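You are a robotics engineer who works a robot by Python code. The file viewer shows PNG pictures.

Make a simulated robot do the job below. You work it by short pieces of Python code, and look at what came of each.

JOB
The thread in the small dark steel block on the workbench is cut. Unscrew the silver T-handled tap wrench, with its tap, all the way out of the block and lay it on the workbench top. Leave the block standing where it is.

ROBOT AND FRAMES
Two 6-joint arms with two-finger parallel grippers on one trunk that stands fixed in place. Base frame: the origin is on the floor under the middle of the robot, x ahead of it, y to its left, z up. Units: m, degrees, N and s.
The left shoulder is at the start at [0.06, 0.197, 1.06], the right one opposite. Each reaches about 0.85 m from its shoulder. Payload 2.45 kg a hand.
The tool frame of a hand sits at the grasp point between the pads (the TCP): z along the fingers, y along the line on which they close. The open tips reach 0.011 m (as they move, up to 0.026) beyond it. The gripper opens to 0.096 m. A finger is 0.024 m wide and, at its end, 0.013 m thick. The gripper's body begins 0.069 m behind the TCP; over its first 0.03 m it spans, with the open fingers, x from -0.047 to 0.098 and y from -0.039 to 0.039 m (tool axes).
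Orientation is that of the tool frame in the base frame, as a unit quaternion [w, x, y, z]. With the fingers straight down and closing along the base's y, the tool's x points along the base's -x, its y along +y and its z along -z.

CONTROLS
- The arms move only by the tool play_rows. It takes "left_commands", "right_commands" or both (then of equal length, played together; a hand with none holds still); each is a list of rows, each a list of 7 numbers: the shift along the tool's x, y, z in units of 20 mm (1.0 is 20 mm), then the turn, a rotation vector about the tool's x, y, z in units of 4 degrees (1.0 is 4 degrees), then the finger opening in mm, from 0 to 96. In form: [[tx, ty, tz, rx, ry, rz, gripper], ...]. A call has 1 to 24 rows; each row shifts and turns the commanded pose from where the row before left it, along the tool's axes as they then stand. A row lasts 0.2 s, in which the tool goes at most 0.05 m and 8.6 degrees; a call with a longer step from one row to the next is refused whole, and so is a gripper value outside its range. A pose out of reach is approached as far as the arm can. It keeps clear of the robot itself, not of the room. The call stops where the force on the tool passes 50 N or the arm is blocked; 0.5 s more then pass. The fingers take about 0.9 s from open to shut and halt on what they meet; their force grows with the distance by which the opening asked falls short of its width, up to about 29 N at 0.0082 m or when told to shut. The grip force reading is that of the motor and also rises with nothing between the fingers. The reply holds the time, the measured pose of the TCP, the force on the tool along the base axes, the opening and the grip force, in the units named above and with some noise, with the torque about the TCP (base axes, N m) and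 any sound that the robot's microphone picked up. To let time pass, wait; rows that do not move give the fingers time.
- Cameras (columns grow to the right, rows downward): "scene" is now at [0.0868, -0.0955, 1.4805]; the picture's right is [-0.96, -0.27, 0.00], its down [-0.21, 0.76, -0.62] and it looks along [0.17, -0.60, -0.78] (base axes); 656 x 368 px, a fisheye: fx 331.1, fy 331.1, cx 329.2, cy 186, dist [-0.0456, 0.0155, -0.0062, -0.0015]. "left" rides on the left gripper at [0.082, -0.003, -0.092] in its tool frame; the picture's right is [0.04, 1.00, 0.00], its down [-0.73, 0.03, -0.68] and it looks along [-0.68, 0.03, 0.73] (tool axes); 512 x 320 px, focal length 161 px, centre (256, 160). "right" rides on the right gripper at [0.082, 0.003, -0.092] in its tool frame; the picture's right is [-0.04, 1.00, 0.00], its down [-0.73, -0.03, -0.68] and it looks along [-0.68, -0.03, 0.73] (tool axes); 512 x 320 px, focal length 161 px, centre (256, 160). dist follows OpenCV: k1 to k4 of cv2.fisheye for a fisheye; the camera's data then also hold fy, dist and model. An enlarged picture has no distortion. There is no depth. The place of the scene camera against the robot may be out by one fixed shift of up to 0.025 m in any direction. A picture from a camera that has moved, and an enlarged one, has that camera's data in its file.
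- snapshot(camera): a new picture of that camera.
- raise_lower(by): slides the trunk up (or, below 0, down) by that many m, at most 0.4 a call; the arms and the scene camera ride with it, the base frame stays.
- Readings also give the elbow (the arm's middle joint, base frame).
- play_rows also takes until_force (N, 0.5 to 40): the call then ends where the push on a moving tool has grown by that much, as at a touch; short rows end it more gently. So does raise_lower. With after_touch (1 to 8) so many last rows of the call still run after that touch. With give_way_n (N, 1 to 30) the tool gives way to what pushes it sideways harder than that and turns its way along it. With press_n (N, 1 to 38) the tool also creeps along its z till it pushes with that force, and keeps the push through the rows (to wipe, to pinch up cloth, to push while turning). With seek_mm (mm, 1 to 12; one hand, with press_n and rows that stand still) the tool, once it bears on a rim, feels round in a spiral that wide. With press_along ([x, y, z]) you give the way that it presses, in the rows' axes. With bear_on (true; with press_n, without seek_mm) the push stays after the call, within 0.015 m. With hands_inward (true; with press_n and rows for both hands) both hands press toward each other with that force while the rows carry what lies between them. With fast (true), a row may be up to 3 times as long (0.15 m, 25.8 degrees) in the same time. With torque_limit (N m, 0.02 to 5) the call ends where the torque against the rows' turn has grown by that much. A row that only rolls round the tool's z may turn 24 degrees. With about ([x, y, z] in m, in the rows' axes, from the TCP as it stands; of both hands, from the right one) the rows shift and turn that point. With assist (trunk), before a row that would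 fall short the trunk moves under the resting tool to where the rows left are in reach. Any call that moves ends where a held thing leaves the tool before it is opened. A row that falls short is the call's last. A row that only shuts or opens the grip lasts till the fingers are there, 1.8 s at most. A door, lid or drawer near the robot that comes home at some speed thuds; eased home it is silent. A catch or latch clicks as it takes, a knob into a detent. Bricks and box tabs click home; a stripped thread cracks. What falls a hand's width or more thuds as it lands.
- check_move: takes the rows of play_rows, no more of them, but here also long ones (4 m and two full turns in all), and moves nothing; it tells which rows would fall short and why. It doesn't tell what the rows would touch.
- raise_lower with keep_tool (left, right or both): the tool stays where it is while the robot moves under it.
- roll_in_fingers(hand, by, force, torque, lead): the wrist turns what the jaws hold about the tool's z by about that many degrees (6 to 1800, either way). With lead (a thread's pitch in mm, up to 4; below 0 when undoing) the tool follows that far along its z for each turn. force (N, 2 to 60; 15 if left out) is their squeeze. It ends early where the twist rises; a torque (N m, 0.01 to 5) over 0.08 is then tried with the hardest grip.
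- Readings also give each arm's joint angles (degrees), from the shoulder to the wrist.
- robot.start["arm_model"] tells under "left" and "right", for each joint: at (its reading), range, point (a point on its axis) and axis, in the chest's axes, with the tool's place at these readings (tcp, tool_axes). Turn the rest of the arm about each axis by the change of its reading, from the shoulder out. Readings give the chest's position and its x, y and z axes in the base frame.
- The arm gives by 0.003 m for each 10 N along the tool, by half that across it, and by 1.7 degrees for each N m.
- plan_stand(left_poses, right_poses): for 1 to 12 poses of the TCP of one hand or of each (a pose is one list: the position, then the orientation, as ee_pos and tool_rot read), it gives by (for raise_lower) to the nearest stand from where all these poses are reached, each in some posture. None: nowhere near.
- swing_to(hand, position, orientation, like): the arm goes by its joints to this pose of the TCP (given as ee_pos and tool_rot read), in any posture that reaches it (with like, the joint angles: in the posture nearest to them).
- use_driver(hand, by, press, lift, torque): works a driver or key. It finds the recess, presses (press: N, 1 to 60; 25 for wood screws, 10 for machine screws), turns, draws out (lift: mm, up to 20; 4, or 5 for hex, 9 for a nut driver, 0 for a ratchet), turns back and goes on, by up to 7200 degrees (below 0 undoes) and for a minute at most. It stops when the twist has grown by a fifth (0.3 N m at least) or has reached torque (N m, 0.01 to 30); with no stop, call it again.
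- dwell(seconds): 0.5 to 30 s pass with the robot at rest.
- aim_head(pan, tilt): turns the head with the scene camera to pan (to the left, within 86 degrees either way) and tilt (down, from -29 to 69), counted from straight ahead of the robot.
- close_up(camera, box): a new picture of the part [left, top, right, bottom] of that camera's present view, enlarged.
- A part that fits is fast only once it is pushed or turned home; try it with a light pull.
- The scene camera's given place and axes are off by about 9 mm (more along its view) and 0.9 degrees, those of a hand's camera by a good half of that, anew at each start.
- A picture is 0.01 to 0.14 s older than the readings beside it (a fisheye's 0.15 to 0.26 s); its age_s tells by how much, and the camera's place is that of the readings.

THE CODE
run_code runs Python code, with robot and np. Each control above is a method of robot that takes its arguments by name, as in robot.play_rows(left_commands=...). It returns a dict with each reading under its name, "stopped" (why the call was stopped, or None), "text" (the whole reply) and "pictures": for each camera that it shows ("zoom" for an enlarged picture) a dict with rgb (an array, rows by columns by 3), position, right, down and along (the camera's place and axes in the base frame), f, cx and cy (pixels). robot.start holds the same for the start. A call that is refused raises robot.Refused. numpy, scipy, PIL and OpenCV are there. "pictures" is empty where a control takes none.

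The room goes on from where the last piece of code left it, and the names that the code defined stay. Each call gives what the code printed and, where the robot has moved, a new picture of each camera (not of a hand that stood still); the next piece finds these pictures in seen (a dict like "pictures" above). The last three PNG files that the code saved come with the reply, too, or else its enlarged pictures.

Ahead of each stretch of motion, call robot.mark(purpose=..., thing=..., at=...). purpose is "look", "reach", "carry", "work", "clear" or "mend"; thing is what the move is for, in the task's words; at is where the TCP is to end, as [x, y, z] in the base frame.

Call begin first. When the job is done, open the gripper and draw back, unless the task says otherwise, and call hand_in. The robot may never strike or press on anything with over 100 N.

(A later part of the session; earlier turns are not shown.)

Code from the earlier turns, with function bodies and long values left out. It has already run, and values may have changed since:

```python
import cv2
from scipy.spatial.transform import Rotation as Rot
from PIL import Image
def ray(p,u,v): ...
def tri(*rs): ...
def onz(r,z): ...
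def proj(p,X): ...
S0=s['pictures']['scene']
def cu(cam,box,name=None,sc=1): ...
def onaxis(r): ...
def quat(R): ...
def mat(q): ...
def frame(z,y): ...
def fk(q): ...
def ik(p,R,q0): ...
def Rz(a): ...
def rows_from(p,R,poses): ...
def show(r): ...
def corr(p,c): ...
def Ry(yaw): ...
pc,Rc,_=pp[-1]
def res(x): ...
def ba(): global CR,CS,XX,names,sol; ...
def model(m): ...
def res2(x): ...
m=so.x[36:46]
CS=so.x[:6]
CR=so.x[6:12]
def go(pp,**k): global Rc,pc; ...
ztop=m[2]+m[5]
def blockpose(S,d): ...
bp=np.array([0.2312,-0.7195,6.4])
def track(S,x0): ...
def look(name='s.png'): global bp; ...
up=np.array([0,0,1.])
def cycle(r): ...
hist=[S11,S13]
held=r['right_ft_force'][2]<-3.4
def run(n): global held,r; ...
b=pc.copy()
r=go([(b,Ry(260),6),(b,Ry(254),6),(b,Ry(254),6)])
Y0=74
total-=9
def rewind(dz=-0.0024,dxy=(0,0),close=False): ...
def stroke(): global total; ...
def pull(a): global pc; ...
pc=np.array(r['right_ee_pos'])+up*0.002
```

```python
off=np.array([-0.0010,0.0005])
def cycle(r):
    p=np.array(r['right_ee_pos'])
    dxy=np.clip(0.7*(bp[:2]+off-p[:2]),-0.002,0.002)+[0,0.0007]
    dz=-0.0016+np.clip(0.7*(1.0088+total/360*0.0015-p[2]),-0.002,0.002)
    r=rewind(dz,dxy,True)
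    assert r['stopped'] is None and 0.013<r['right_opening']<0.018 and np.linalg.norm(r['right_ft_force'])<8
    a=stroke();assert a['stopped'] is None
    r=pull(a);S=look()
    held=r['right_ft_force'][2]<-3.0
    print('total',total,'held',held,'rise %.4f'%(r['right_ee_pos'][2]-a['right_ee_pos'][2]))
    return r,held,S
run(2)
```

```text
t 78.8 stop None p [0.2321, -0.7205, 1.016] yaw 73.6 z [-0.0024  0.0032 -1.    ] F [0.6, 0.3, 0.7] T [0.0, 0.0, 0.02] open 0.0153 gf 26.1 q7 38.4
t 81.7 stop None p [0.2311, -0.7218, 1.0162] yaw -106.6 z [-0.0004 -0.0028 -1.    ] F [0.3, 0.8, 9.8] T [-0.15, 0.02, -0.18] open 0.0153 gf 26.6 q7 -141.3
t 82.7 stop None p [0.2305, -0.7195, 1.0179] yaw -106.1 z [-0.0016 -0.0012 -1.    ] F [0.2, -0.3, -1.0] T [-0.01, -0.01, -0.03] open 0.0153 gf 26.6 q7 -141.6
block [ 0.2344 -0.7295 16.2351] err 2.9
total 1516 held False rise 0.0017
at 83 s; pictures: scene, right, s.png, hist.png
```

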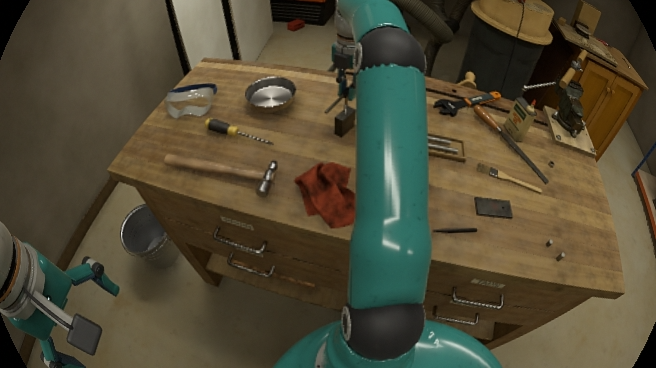

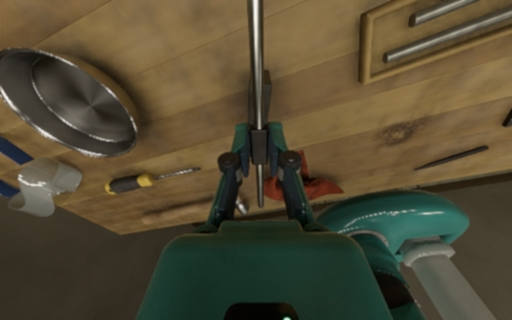

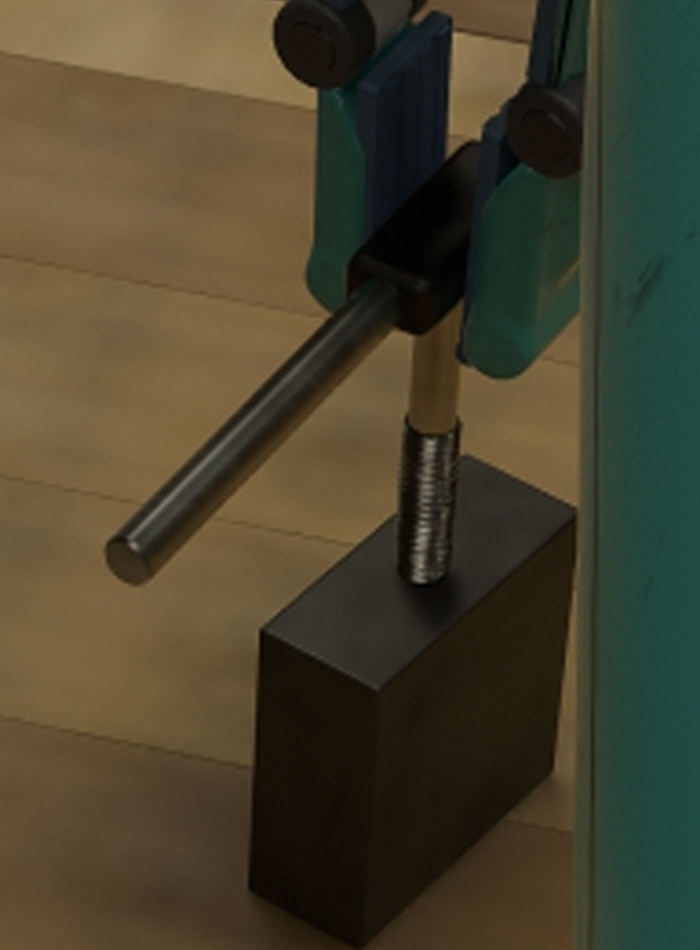

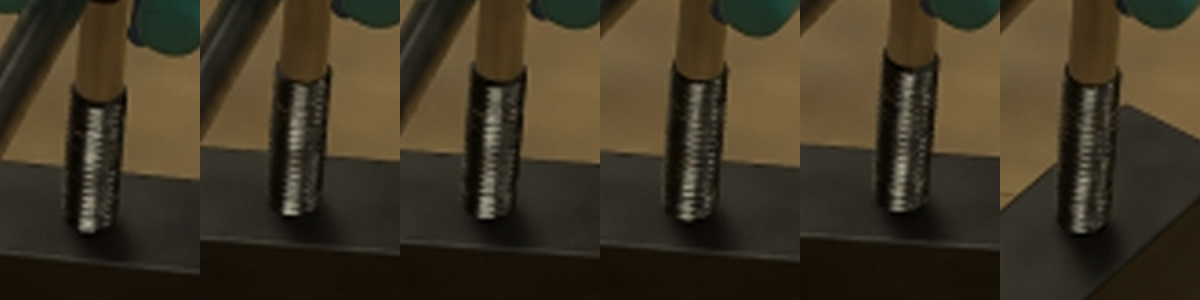

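```python
pc=np.array(r['right_ee_pos']);b=pc.copy()
robot.mark(purpose='work',thing='tap wrench',at=[float(v) for v in b+up*0.025])
r=go([(b+up*d,Rc,6) for d in (0.003,0.007,0.012,0.018,0.025)],until_force=4)
S=cu('scene',[322,70,372,125],'s.png',2)
def ortho(P,z=0.8797):
    xs=np.arange(-0.3,0.62,0.001);ys=np.arange(-0.36,-1.0,-0.001)
    X,Y=np.meshgrid(xs,ys);V=np.stack([X,Y,np.full_like(X,z)],-1)-P['position']
    c=np.stack([V@P['right'],V@P['down']],-1)/(V@P['along'])[...,None]
    K=np.array([[P['f'],0,P['cx']],[0,P.get('fy',P['f']),P['cy']],[0,0,1.]])
    uv=cv2.fisheye.distortPoints(c.reshape(-1,1,2),K,np.array(P['dist'])).reshape(c.shape) if P.get('model')=='fisheye' else c*P['f']+[P['cx'],P['cy']]
    im=cv2.remap(P['rgb'],uv[...,0].astype('f'),uv[...,1].astype('f'),cv2.INTER_CUBIC).copy()
    for x in np.arange(-0.2,0.61,0.1):
        u=int(round((x+0.3)*1000));cv2.line(im,(u,0),(u,640),(255,255,255),1);cv2.putText(im,'%.1f'%x,(u+2,12),0,0.45,(255,255,0))
    for y in np.arange(-0.4,-1,-0.1):
        v=int(round((-0.36-y)*1000));cv2.line(im,(0,v),(920,v),(255,255,255),1);cv2.putText(im,'%.1f'%y,(2,v-2),0,0.45,(255,255,0))
    return im
sn=robot.snapshot(camera='scene')['pictures']['scene']
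hn=robot.snapshot(camera='right')['pictures']['right'];hn['Rt']=Rc
Image.fromarray(np.vstack([ortho(corr(S0,CS)),ortho(corr(sn,CS))])).save('o.png')
```

```text
t 84.3 stop None p [0.2314, -0.721, 1.0441] yaw -106.1 z [-0.0016 -0.0012 -1.    ] F [0.6, 1.2, -0.3] T [-0.01, 0.0, 0.01] open 0.0153 gf 26.7 q7 -141.9
at 84 s; pictures: scene, right, s.png, o.png
```

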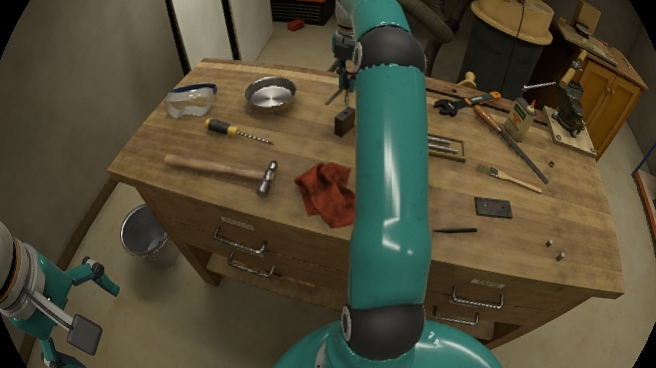

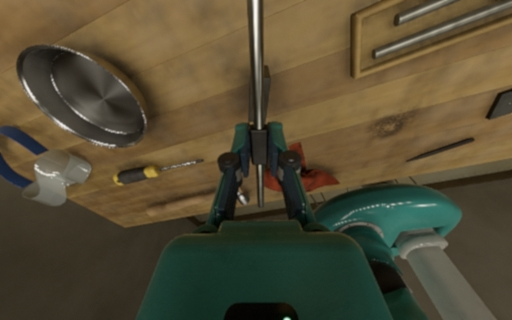

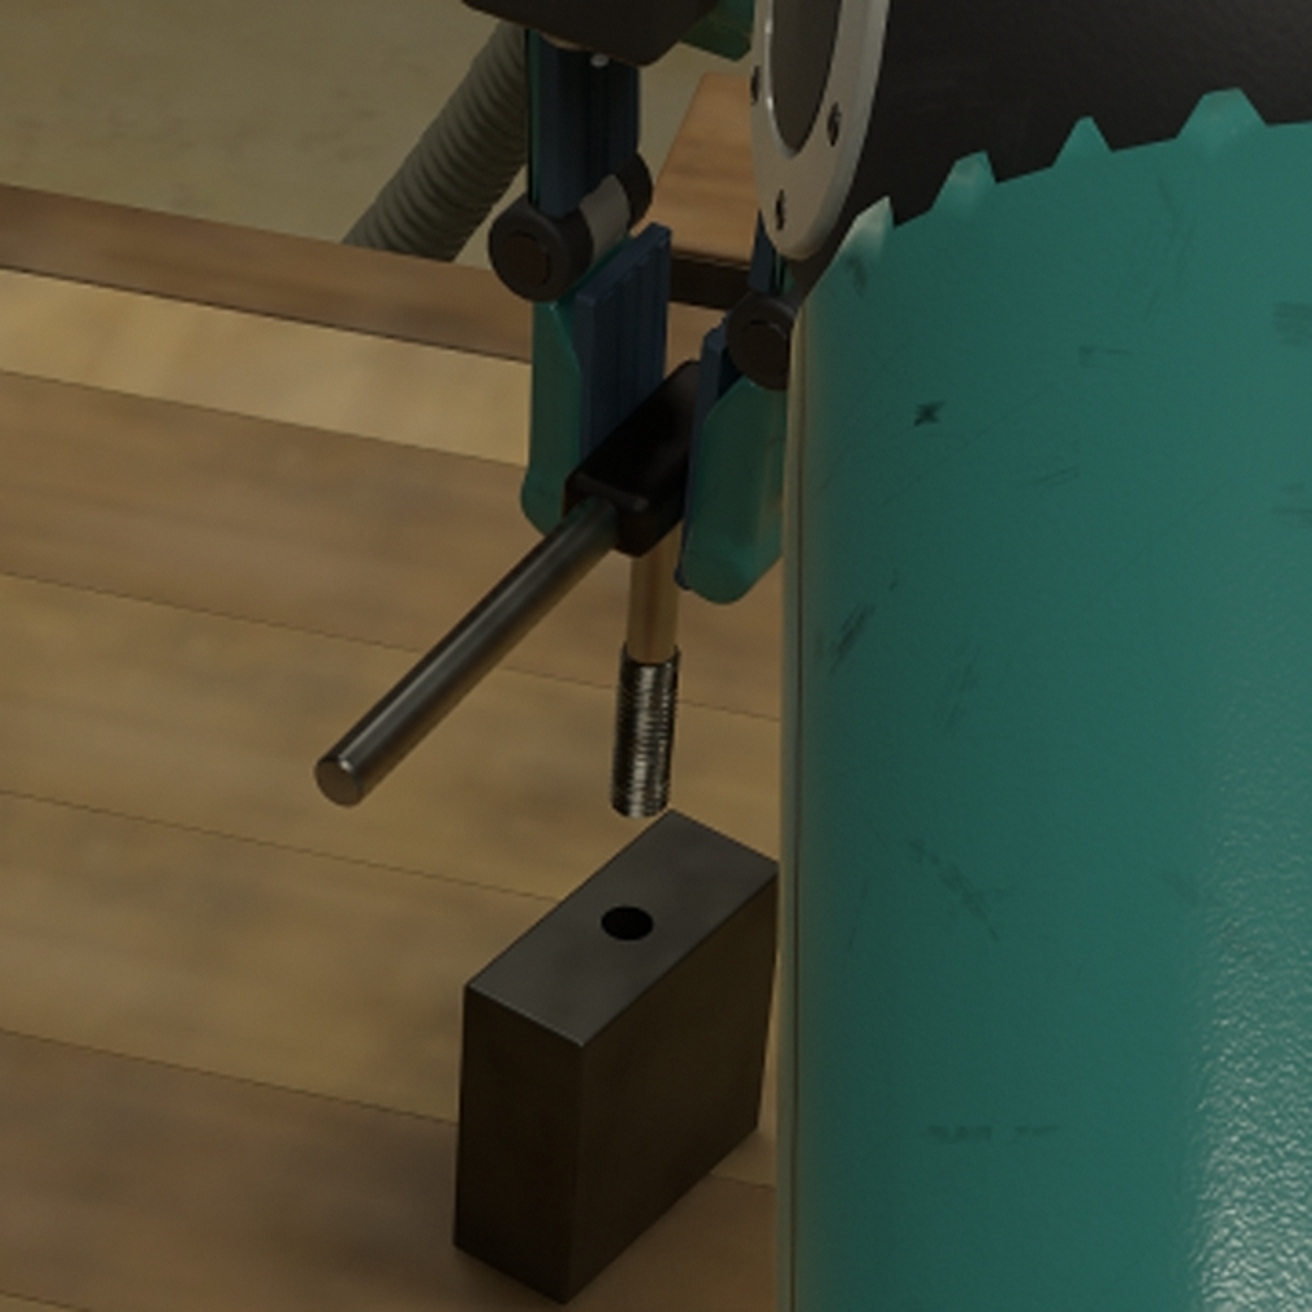

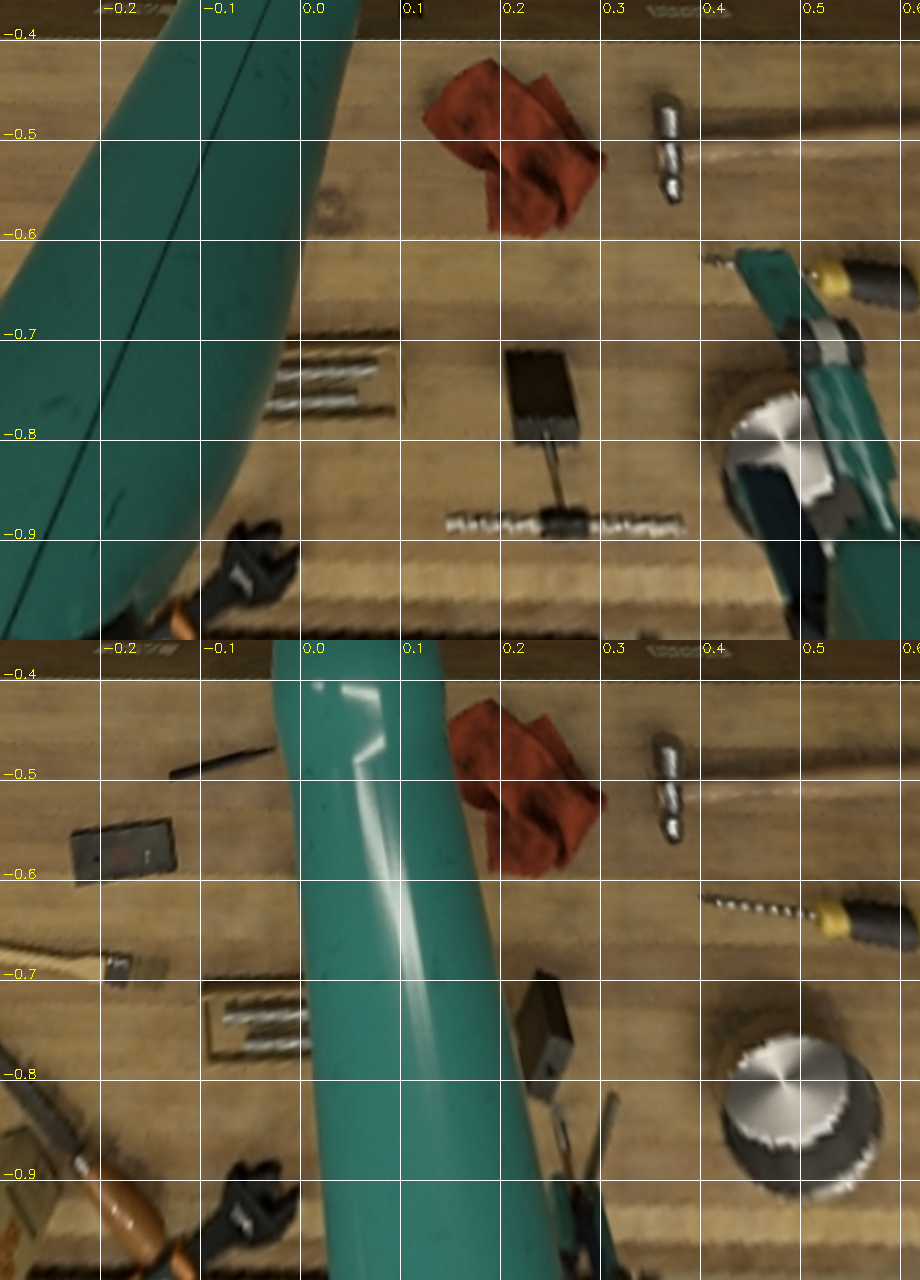

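```python
Sb=S
print(blockpose(Sb,{'tf+':(466,987),'tn+':(583,1046),'tf-':(671,809),'bn+':(565,1303),'bn-':(757,1127)}))
Sc=corr(Sb,CS);ax=np.array([0.2322,-0.7205])
print('tip',onaxis(ray(Sc,640,801)),'hole',onz(ray(Sc,627,923),ztop))
pc=np.array(r['right_ee_pos'])
TL=0.079
def Rlay(yaw,th): return Ry(yaw)@Rot.from_euler('x',th,degrees=True).as_matrix()
tipT=np.array([0.0,-0.57,0.8797+0.004+0.015])
for th in (48,-48):
    R=Rlay(268,th);p=tipT-R[:,2]*TL
    print(th,R[:,2],p,ik(p,R,np.array(r['right_joint angles'])))
```

```text
(array([ 0.233 , -0.7175, 67.9222]), array([-0.7, -0.8, -1.3,  0.1, -0.9,  0.9,  1.2,  1.5,  1.9, -1.8]))
tip [ 0.2327 -0.7204  0.9622] hole [ 0.2331 -0.7182  0.9383]
48 [ 0.7427 -0.0259 -0.6691] [-0.0587 -0.568   0.9516] [ 130.672    25.2742    0.       97.5069   47.0208   84.7977 -244.2851]
-48 [-0.7427  0.0259 -0.6691] [ 0.0587 -0.572   0.9516] [  64.5621   16.8363   -0.      109.8795  -52.0986   74.124  -118.7499]
at 84 s; pictures: none, as the robot has not moved
```

```python
TL=0.080
tip0=pc+Rc[:,2]*TL
tipT=np.array([-0.005,-0.568,0.8797+0.004+0.011])
pp=[];N=14
for i in range(1,N+1):
    t=i/N;e=3*t*t-2*t**3;ez=np.clip((t-0.3)/0.7,0,1);ez=3*ez*ez-2*ez**3
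    R=Rlay(254+14*e,-48*e);tip=tip0+(tipT-tip0)*np.array([e,e,ez])
    pp.append((tip-R[:,2]*TL,R,6))
ck=robot.check_move(right_commands=rows_from(pc,Rc,pp))['text'];print(ck)
assert 'every row' in ck
robot.mark(purpose='carry',thing='tap wrench',at=[float(v) for v in pp[-1][0]-up*0.011])
r=go(pp)
assert r['stopped'] is None and abs(r['right_ft_force'][2])<3
b=pc.copy()
r=go([(b-up*0.0018*i,Rc,6) for i in range(1,13)],until_force=2)
pc=np.array(r['right_ee_pos'])
Hh=cu('right',[130,20,390,230],'h.png',2)
S=cu('scene',[340,90,480,230],'s.png')
```

```text
every row is in reach
t 87.6 stop None p [0.0541, -0.5719, 0.9457] yaw -92.1 z [-0.7437  0.0247 -0.668 ] F [0.4, 0.5, -1.8] T [0.02, -0.03, 0.0] open 0.0153 gf 26.6 q7 -118.1
t 90.0 stop stopped in row 10 (right hand): the force on the tool changed by as much as was asked; the commanded pose now lies on the row's line, as far along as the tool got p [0.0556, -0.57, 0.933] yaw -92.1 z [-0.7467  0.0255 -0.6647] F [0.1, -0.6, 0.0] T [0.02, 0.1, -0.02] open 0.0153 gf 26.1 q7 -116.3
at 90 s; pictures: scene, right, h.png, s.png
```

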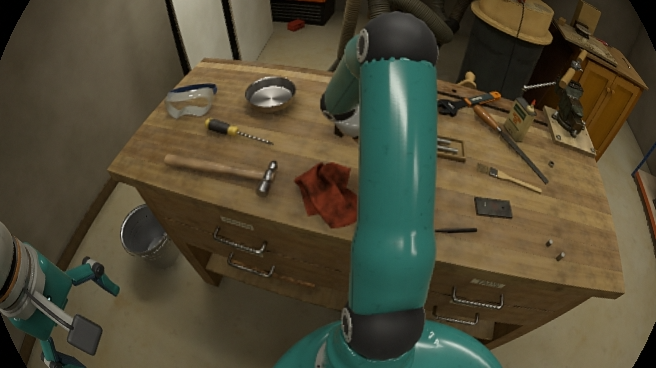

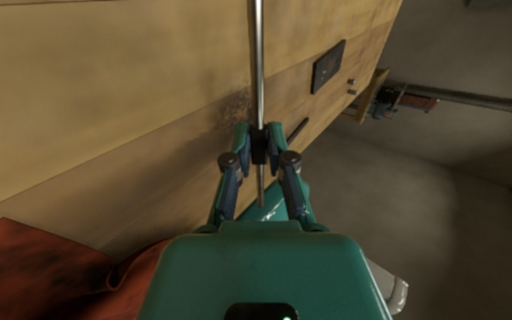

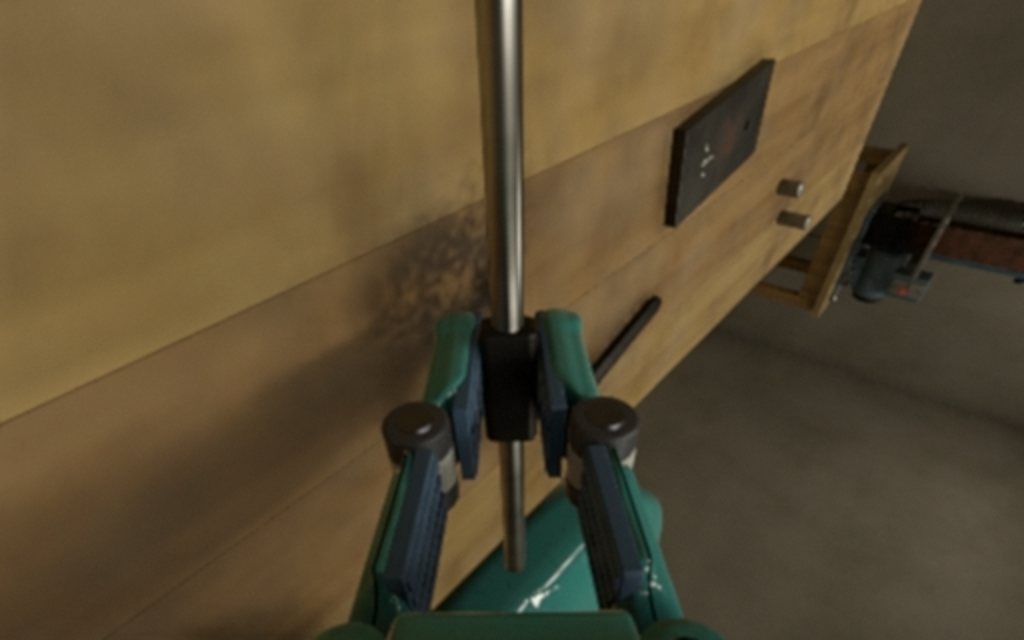

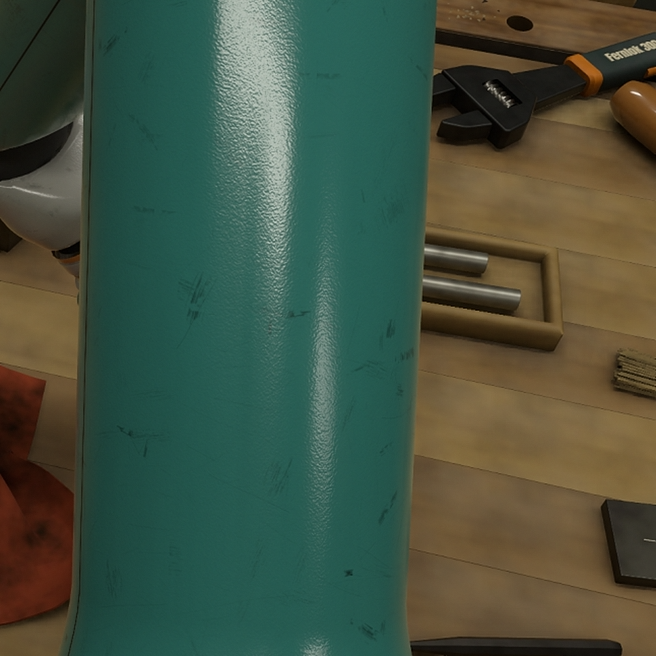

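```python
robot.mark(purpose='carry',thing='tap wrench',at=[float(v) for v in pc])
b=pc.copy()
r=go([(b,Rc,o) for o in (24,42,60,76,94)])
print(r['text'][-500:])
Hh=cu('right',[100,20,360,230],'h.png',2)
```

```text
t 92.3 stop None p [0.0561, -0.569, 0.9323] yaw -92.1 z [-0.7424  0.028  -0.6694] F [-0.3, -0.1, -0.6] T [0.01, 0.01, -0.02] open 0.0935 gf 0.1 q7 -116.8
_force: [-0.3, -0.1, -0.6]
right_mean force: [-0.1, 0.04, -0.43]
right_torque: [0.01, 0.01, -0.02]
right_opening: 0.0935
right_grip_force: 0.1
right_joint angles: [65.4, 18.5, 0.0, 111.1, -53.1, 71.9, -116.8]
right_elbow: [0.1171, -0.4247, 1.3028]
right joints allow a turn about the tool's z of: [280.0, -50.0]
trunk travel left (down, up): [-0.535, 0.055]
chest position: [0.0001, -0.0011, 1.0591]
chest axes: [[1.0, 0.0, -0.0003], [0.0, 1.0, 0.0], [0.0003, 0.0, 1.0]]
head pan, tilt: [-74.5, 51.6]
at 92 s; pictures: scene, right, h.png
```

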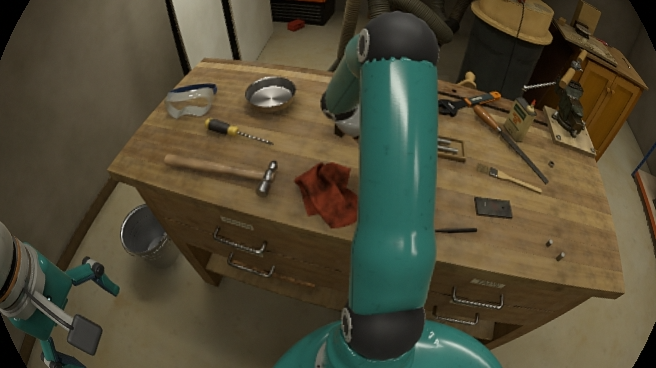

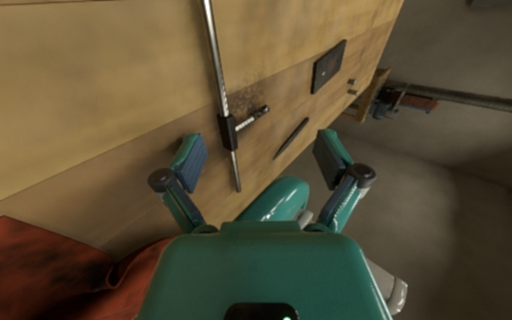

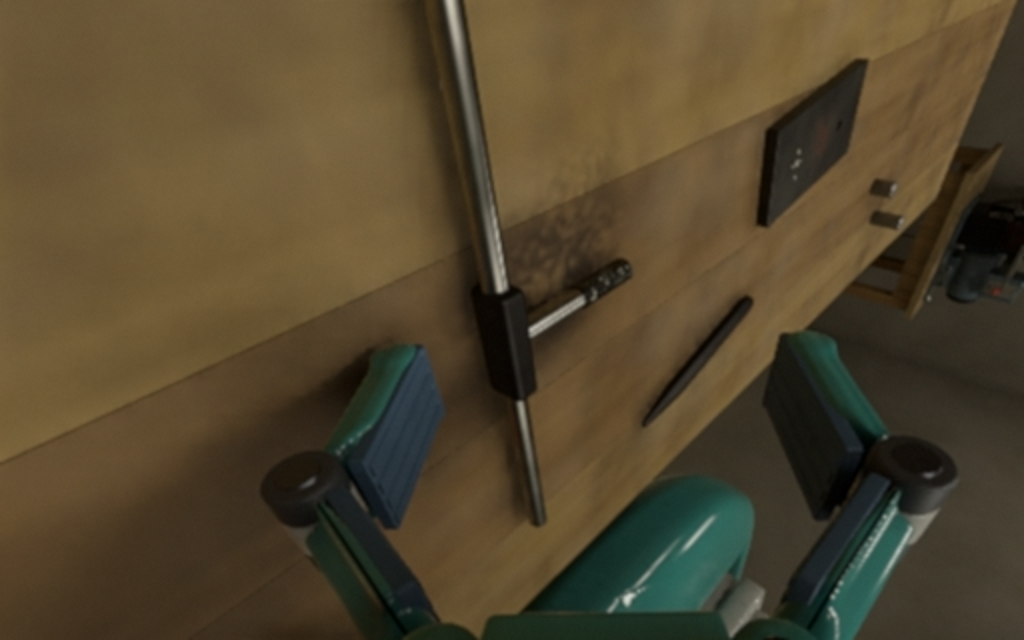

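```python
pc=np.array(r['right_ee_pos']);b=pc.copy()
T=np.array([0.2322,-0.7178,0.985])
c1=b+[0.02,0,0.10];c2=T+[-0.02,0.02,0.07]
pp=[];N=14
for i in range(1,N+1):
    t=i/N;e=0.3*t+0.7*(3*t*t-2*t**3)
    p=(1-e)**3*b+3*(1-e)**2*e*c1+3*(1-e)*e*e*c2+e**3*T
    k=np.clip((t-0.1)/0.72,0,1);k=3*k*k-2*k**3
    pp.append((p,Rlay(268-20*k,-48*(1-k)),94-46*float(np.clip((i-5)/7,0,1))))
ck=robot.check_move(right_commands=rows_from(pc,Rc,pp))['text'];print(ck)
assert 'every row' in ck
robot.mark(purpose='mend',thing='steel block',at=[0.2322,-0.7178,0.934])
r=go(pp)
Hh=cu('right',[190,80,330,200],'h.png',2);Hh['Rt']=Rc
S=cu('scene',[322,70,372,125],'s.png',2)
mm=m.copy();mm[0],mm[1],mm[6]=0.233,-0.7175,67.9
for k,v in model(mm).items(): print(k,proj(corr(Hh,CR),v))
```

```text
every row is in reach
t 95.6 stop None p [0.2307, -0.7178, 0.9843] yaw -112.3 z [-0.0067  0.0028 -1.    ] F [0.1, -0.9, -0.6] T [-0.02, 0.0, -0.01] open 0.0479 gf 0.1 q7 -135.1
tn+ [557.7283 339.3847]
tn- [560.2292  57.546 ]
tf+ [445.6621 343.2871]
tf- [417.1021  64.1154]
bn+ [545.7789 204.9168]
bn- [545.1411 -40.9575]
bar+ [ -9.6626 598.6684]
bar- [1294.0516  172.6878]
at 96 s; pictures: scene, right, h.png, s.png
```

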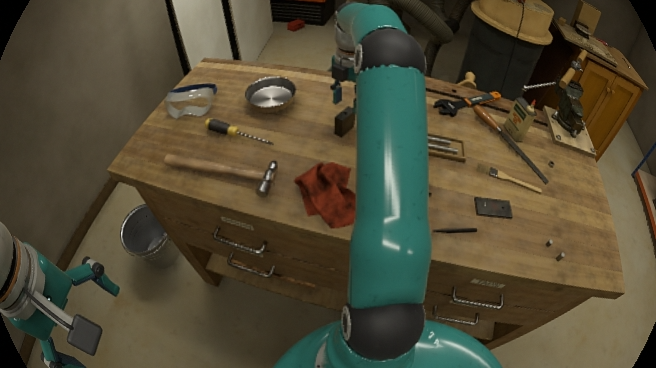

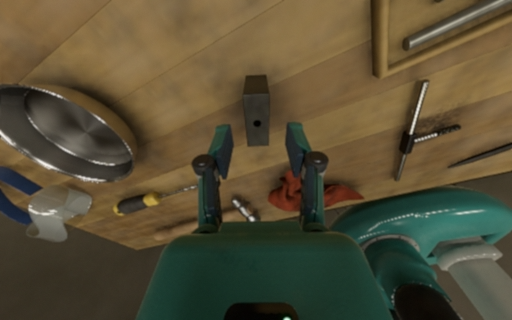

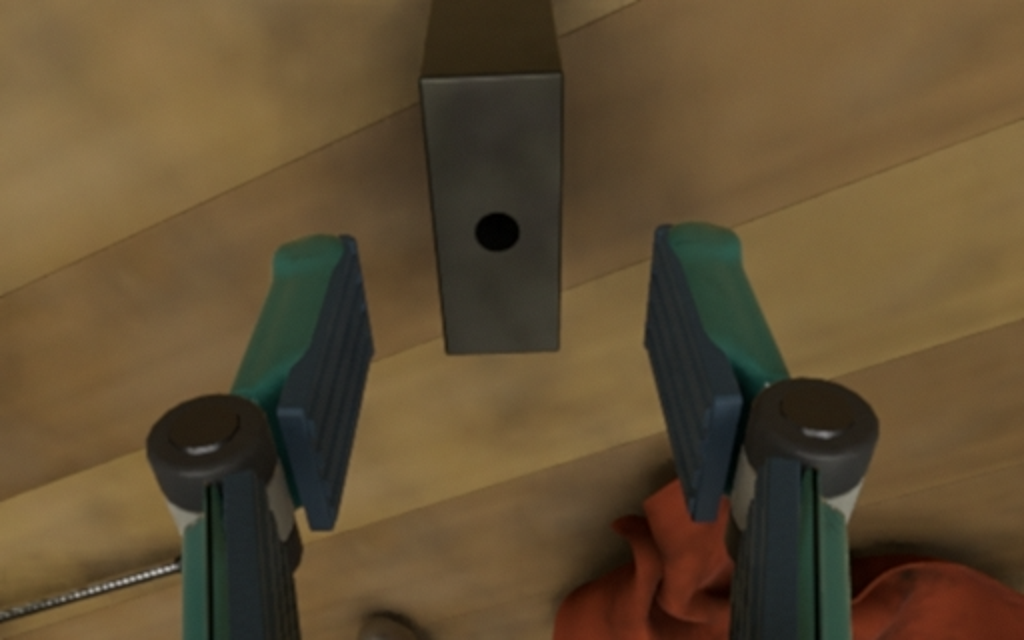

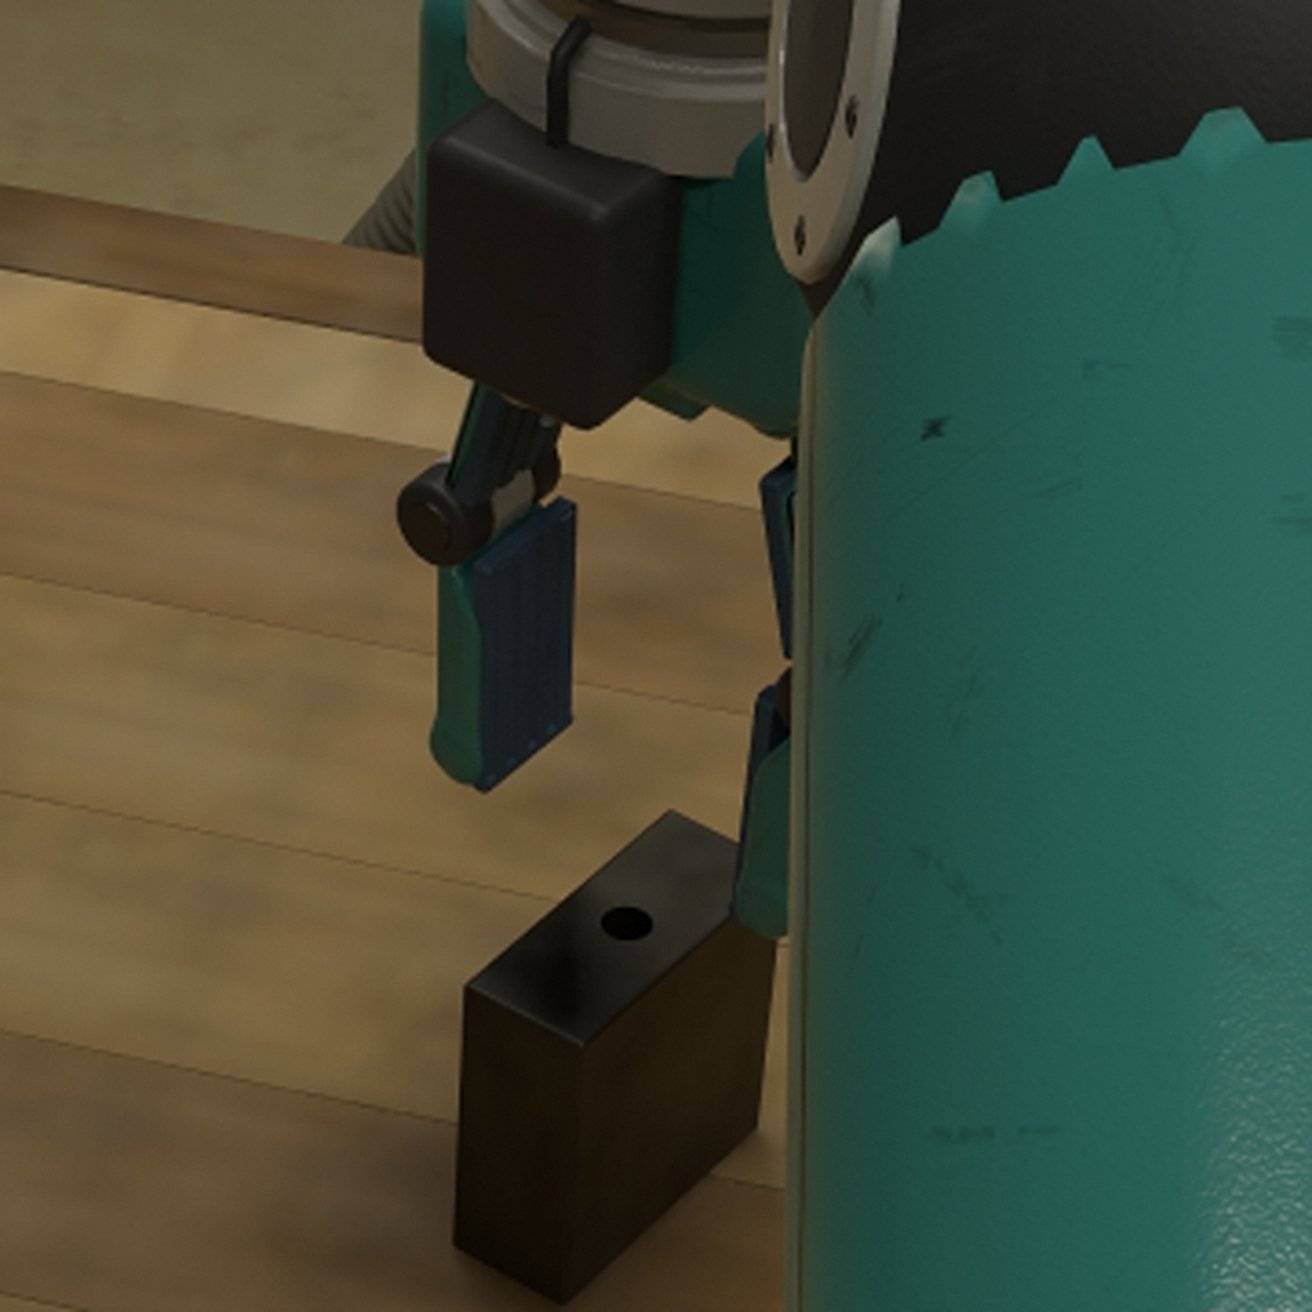

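```python
b=pc.copy();g=b+[0.0008,0.0003,-0.050]
r=go([(b+(g-b)*0.3,Rc,46),(b+(g-b)*0.7,Rc,44),(b+(g-b)*0.93,Rc,40),(g,Rc,36),(g,Rc,29),(g,Rc,14)])
assert r['stopped'] is None and 0.02<r['right_opening']<0.027
e_=g+[-0.0028,-0.0026,0]
robot.mark(purpose='mend',thing='steel block',at=[float(v) for v in e_])
pp=[(g+up*0.0055,Rc,14)];N=12
for i in range(1,N+1):
    t=i/N;k=0.3*t+0.7*(3*t*t-2*t**3)
    pp.append((g+(e_-g)*k+up*0.0055,Ry(248-68.2*k),14))
R=pp[-1][1]
pp+=[(e_+up*0.0025,R,14),(e_,R,14),(e_,R,14)]
r=go(pp)
bp=np.array([0.2302,-0.7201,0]);S=look()
```

```text
t 97.5 stop None p [0.2311, -0.7185, 0.9372] yaw -112.3 z [-0.0011  0.0017 -1.    ] F [1.7, -1.6, 0.8] T [-0.02, -0.09, 0.0] open 0.025 gf 29.2 q7 -134.9
t 100.8 stop None p [0.2285, -0.7215, 0.937] yaw 179.9 z [-0.    -0.002 -1.   ] F [0.6, 0.1, -3.3] T [0.02, 0.03, -0.05] open 0.025 gf 29.0 q7 -67.6
block [ 0.2313 -0.7223  0.0042] err 1.1
at 101 s; pictures: scene, right, s.png
```

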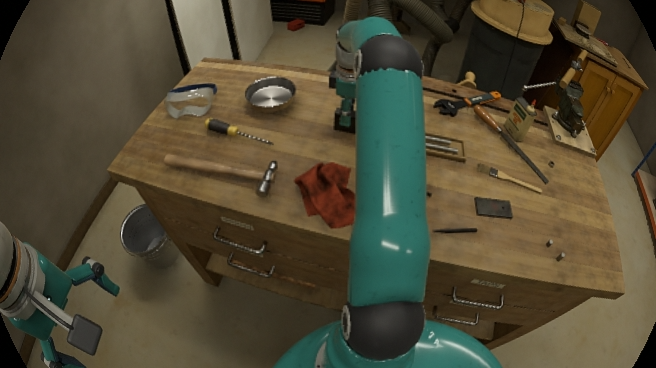

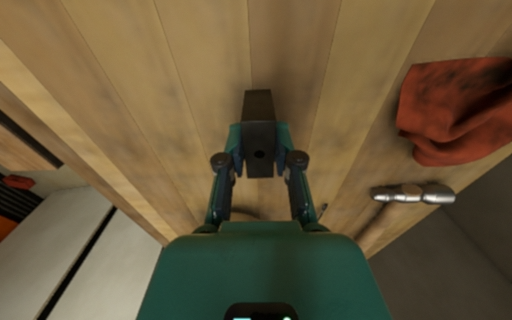

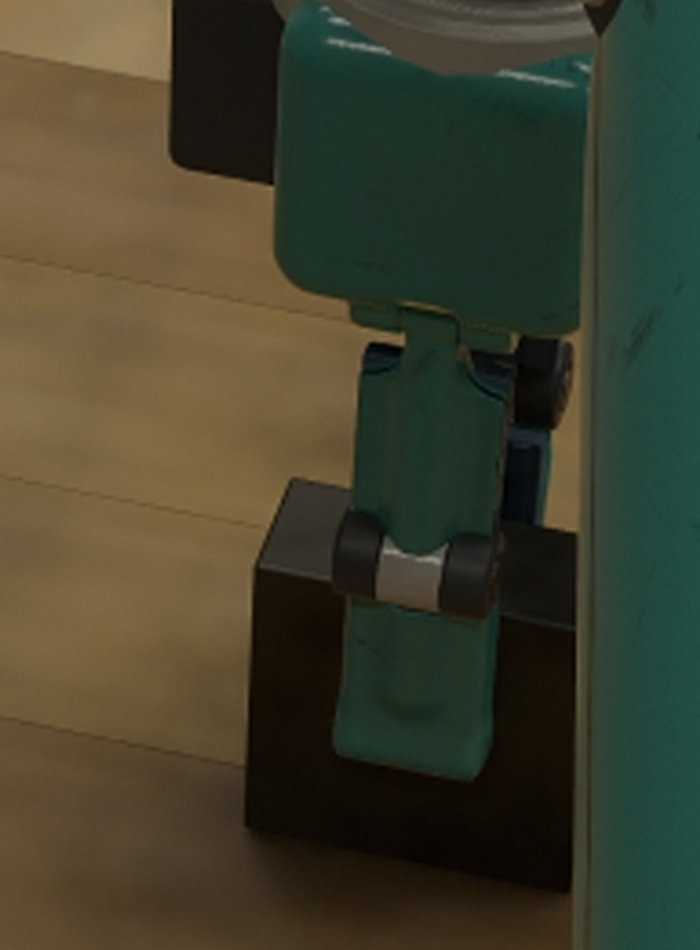

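```python
b=pc-up*0.0015;T=np.array([0.30,-0.56,1.14])
robot.mark(purpose='clear',thing='steel block',at=[float(v) for v in T])
pp=[(b,Rc,14),(b,Rc,50),(b+up*0.015,Rc,56),(b+up*0.045,Rc,66)]
a=b+up*0.045;c=a+up*0.11;N=9
for i in range(1,N+1):
    e=1-(1-i/N)**1.4
    pp.append(((1-e)**2*a+2*e*(1-e)*c+e*e*T,Rc,min(96,66+8*i)))
r=go(pp)
S=look()
F=cu('scene',[280,70,480,250],'f.png',2)
sn=robot.snapshot(camera='scene')['pictures']['scene']
Image.fromarray(np.vstack([ortho(corr(S0,CS)),ortho(corr(sn,CS))])).save('o.png')
```

```text
t 104.3 stop None p [0.2978, -0.5628, 1.1414] yaw 179.9 z [-0.004  0.002 -1.   ] F [-0.2, 0.5, 0.4] T [-0.01, 0.02, 0.0] open 0.0953 gf 0.0 q7 -45.4
block [ 0.2302 -0.7215 -0.765 ] err 0.9
at 104 s; pictures: scene, right, s.png, f.png, o.png
```

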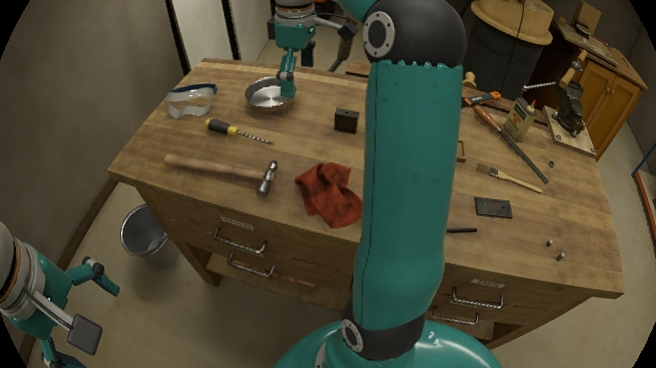

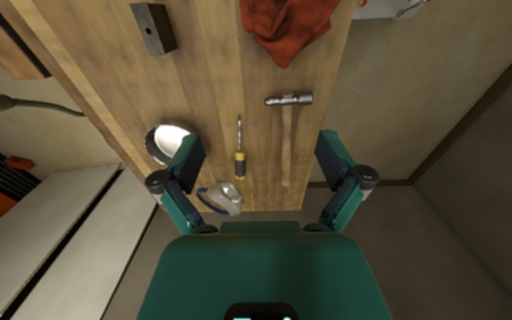

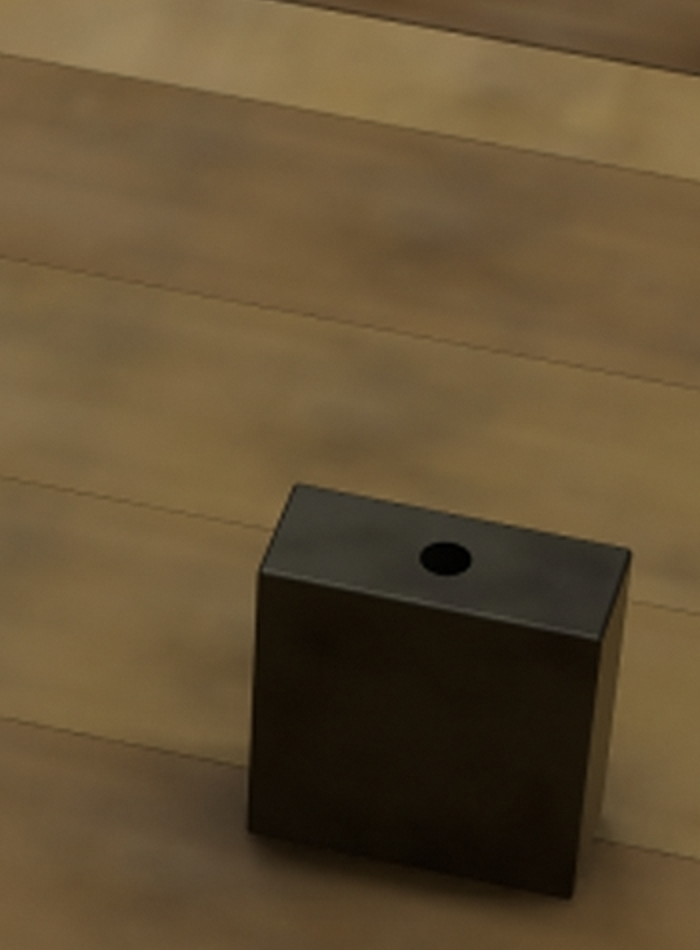

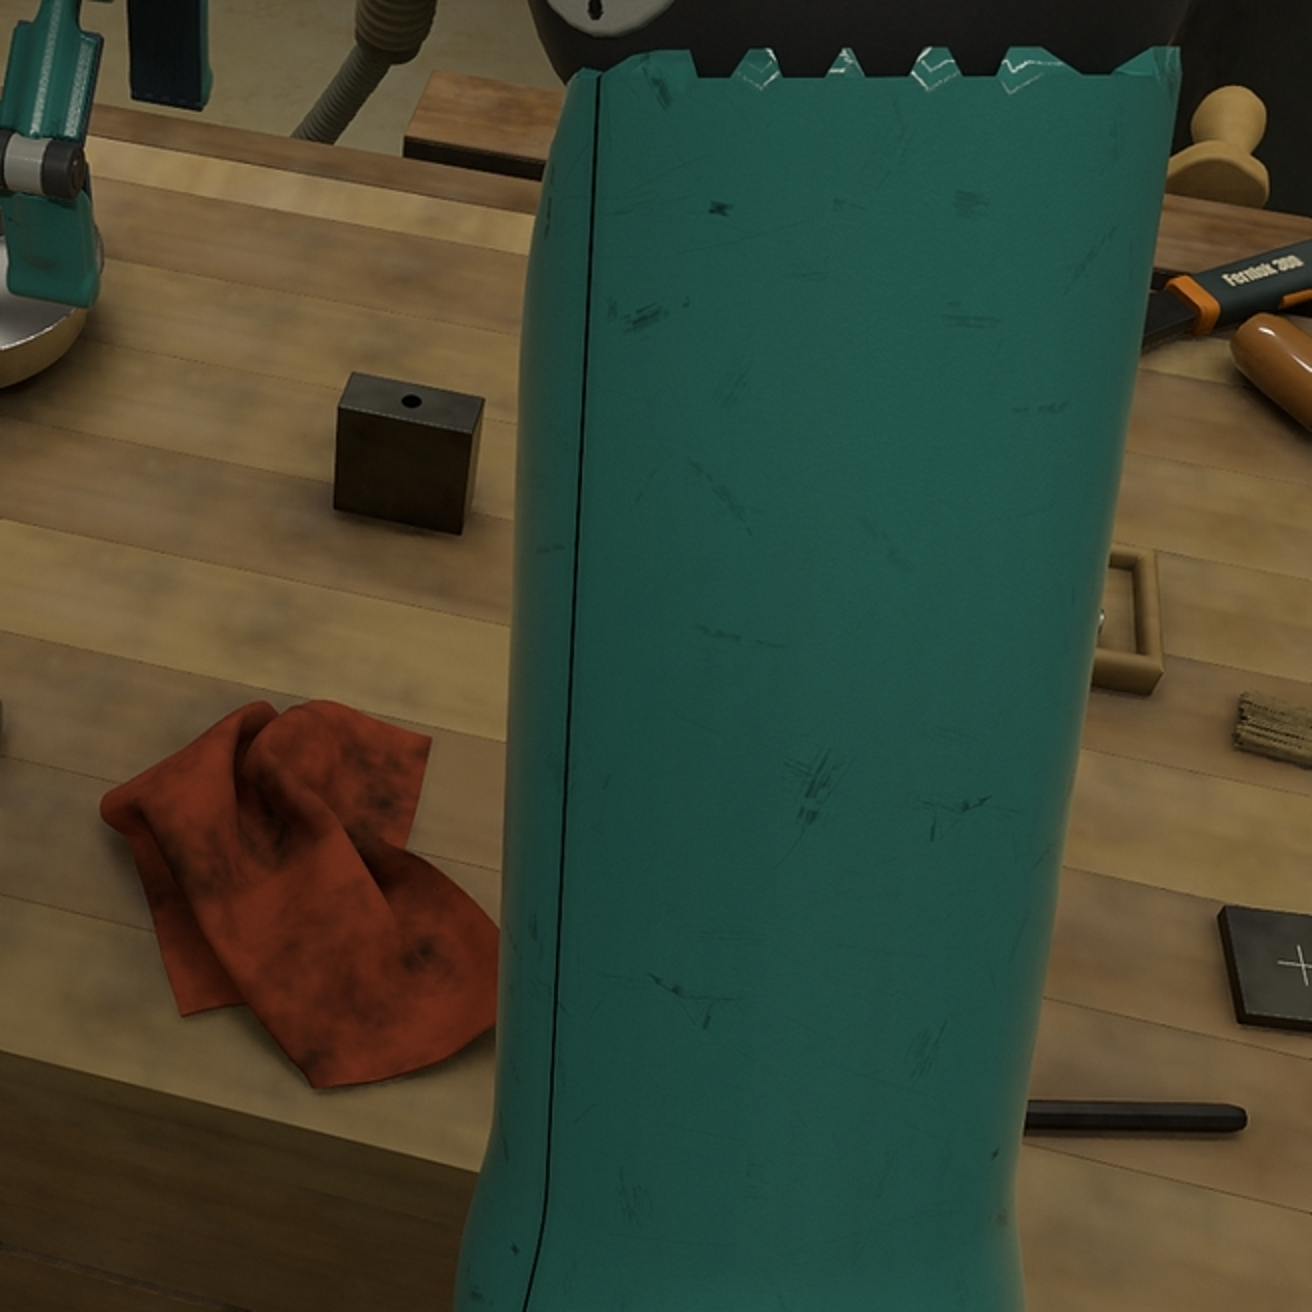

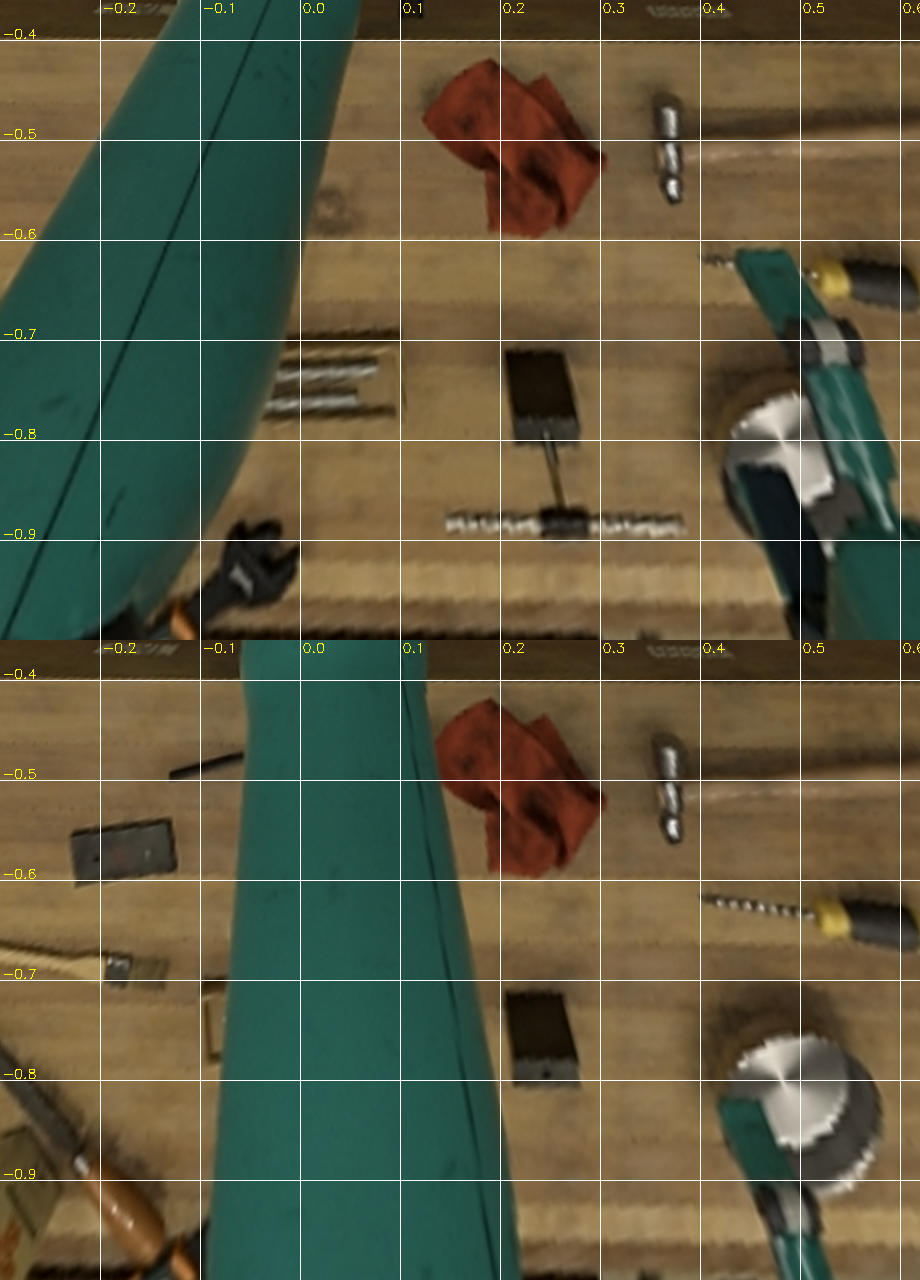

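Request:
hand_in()

```text
Handed in.
```

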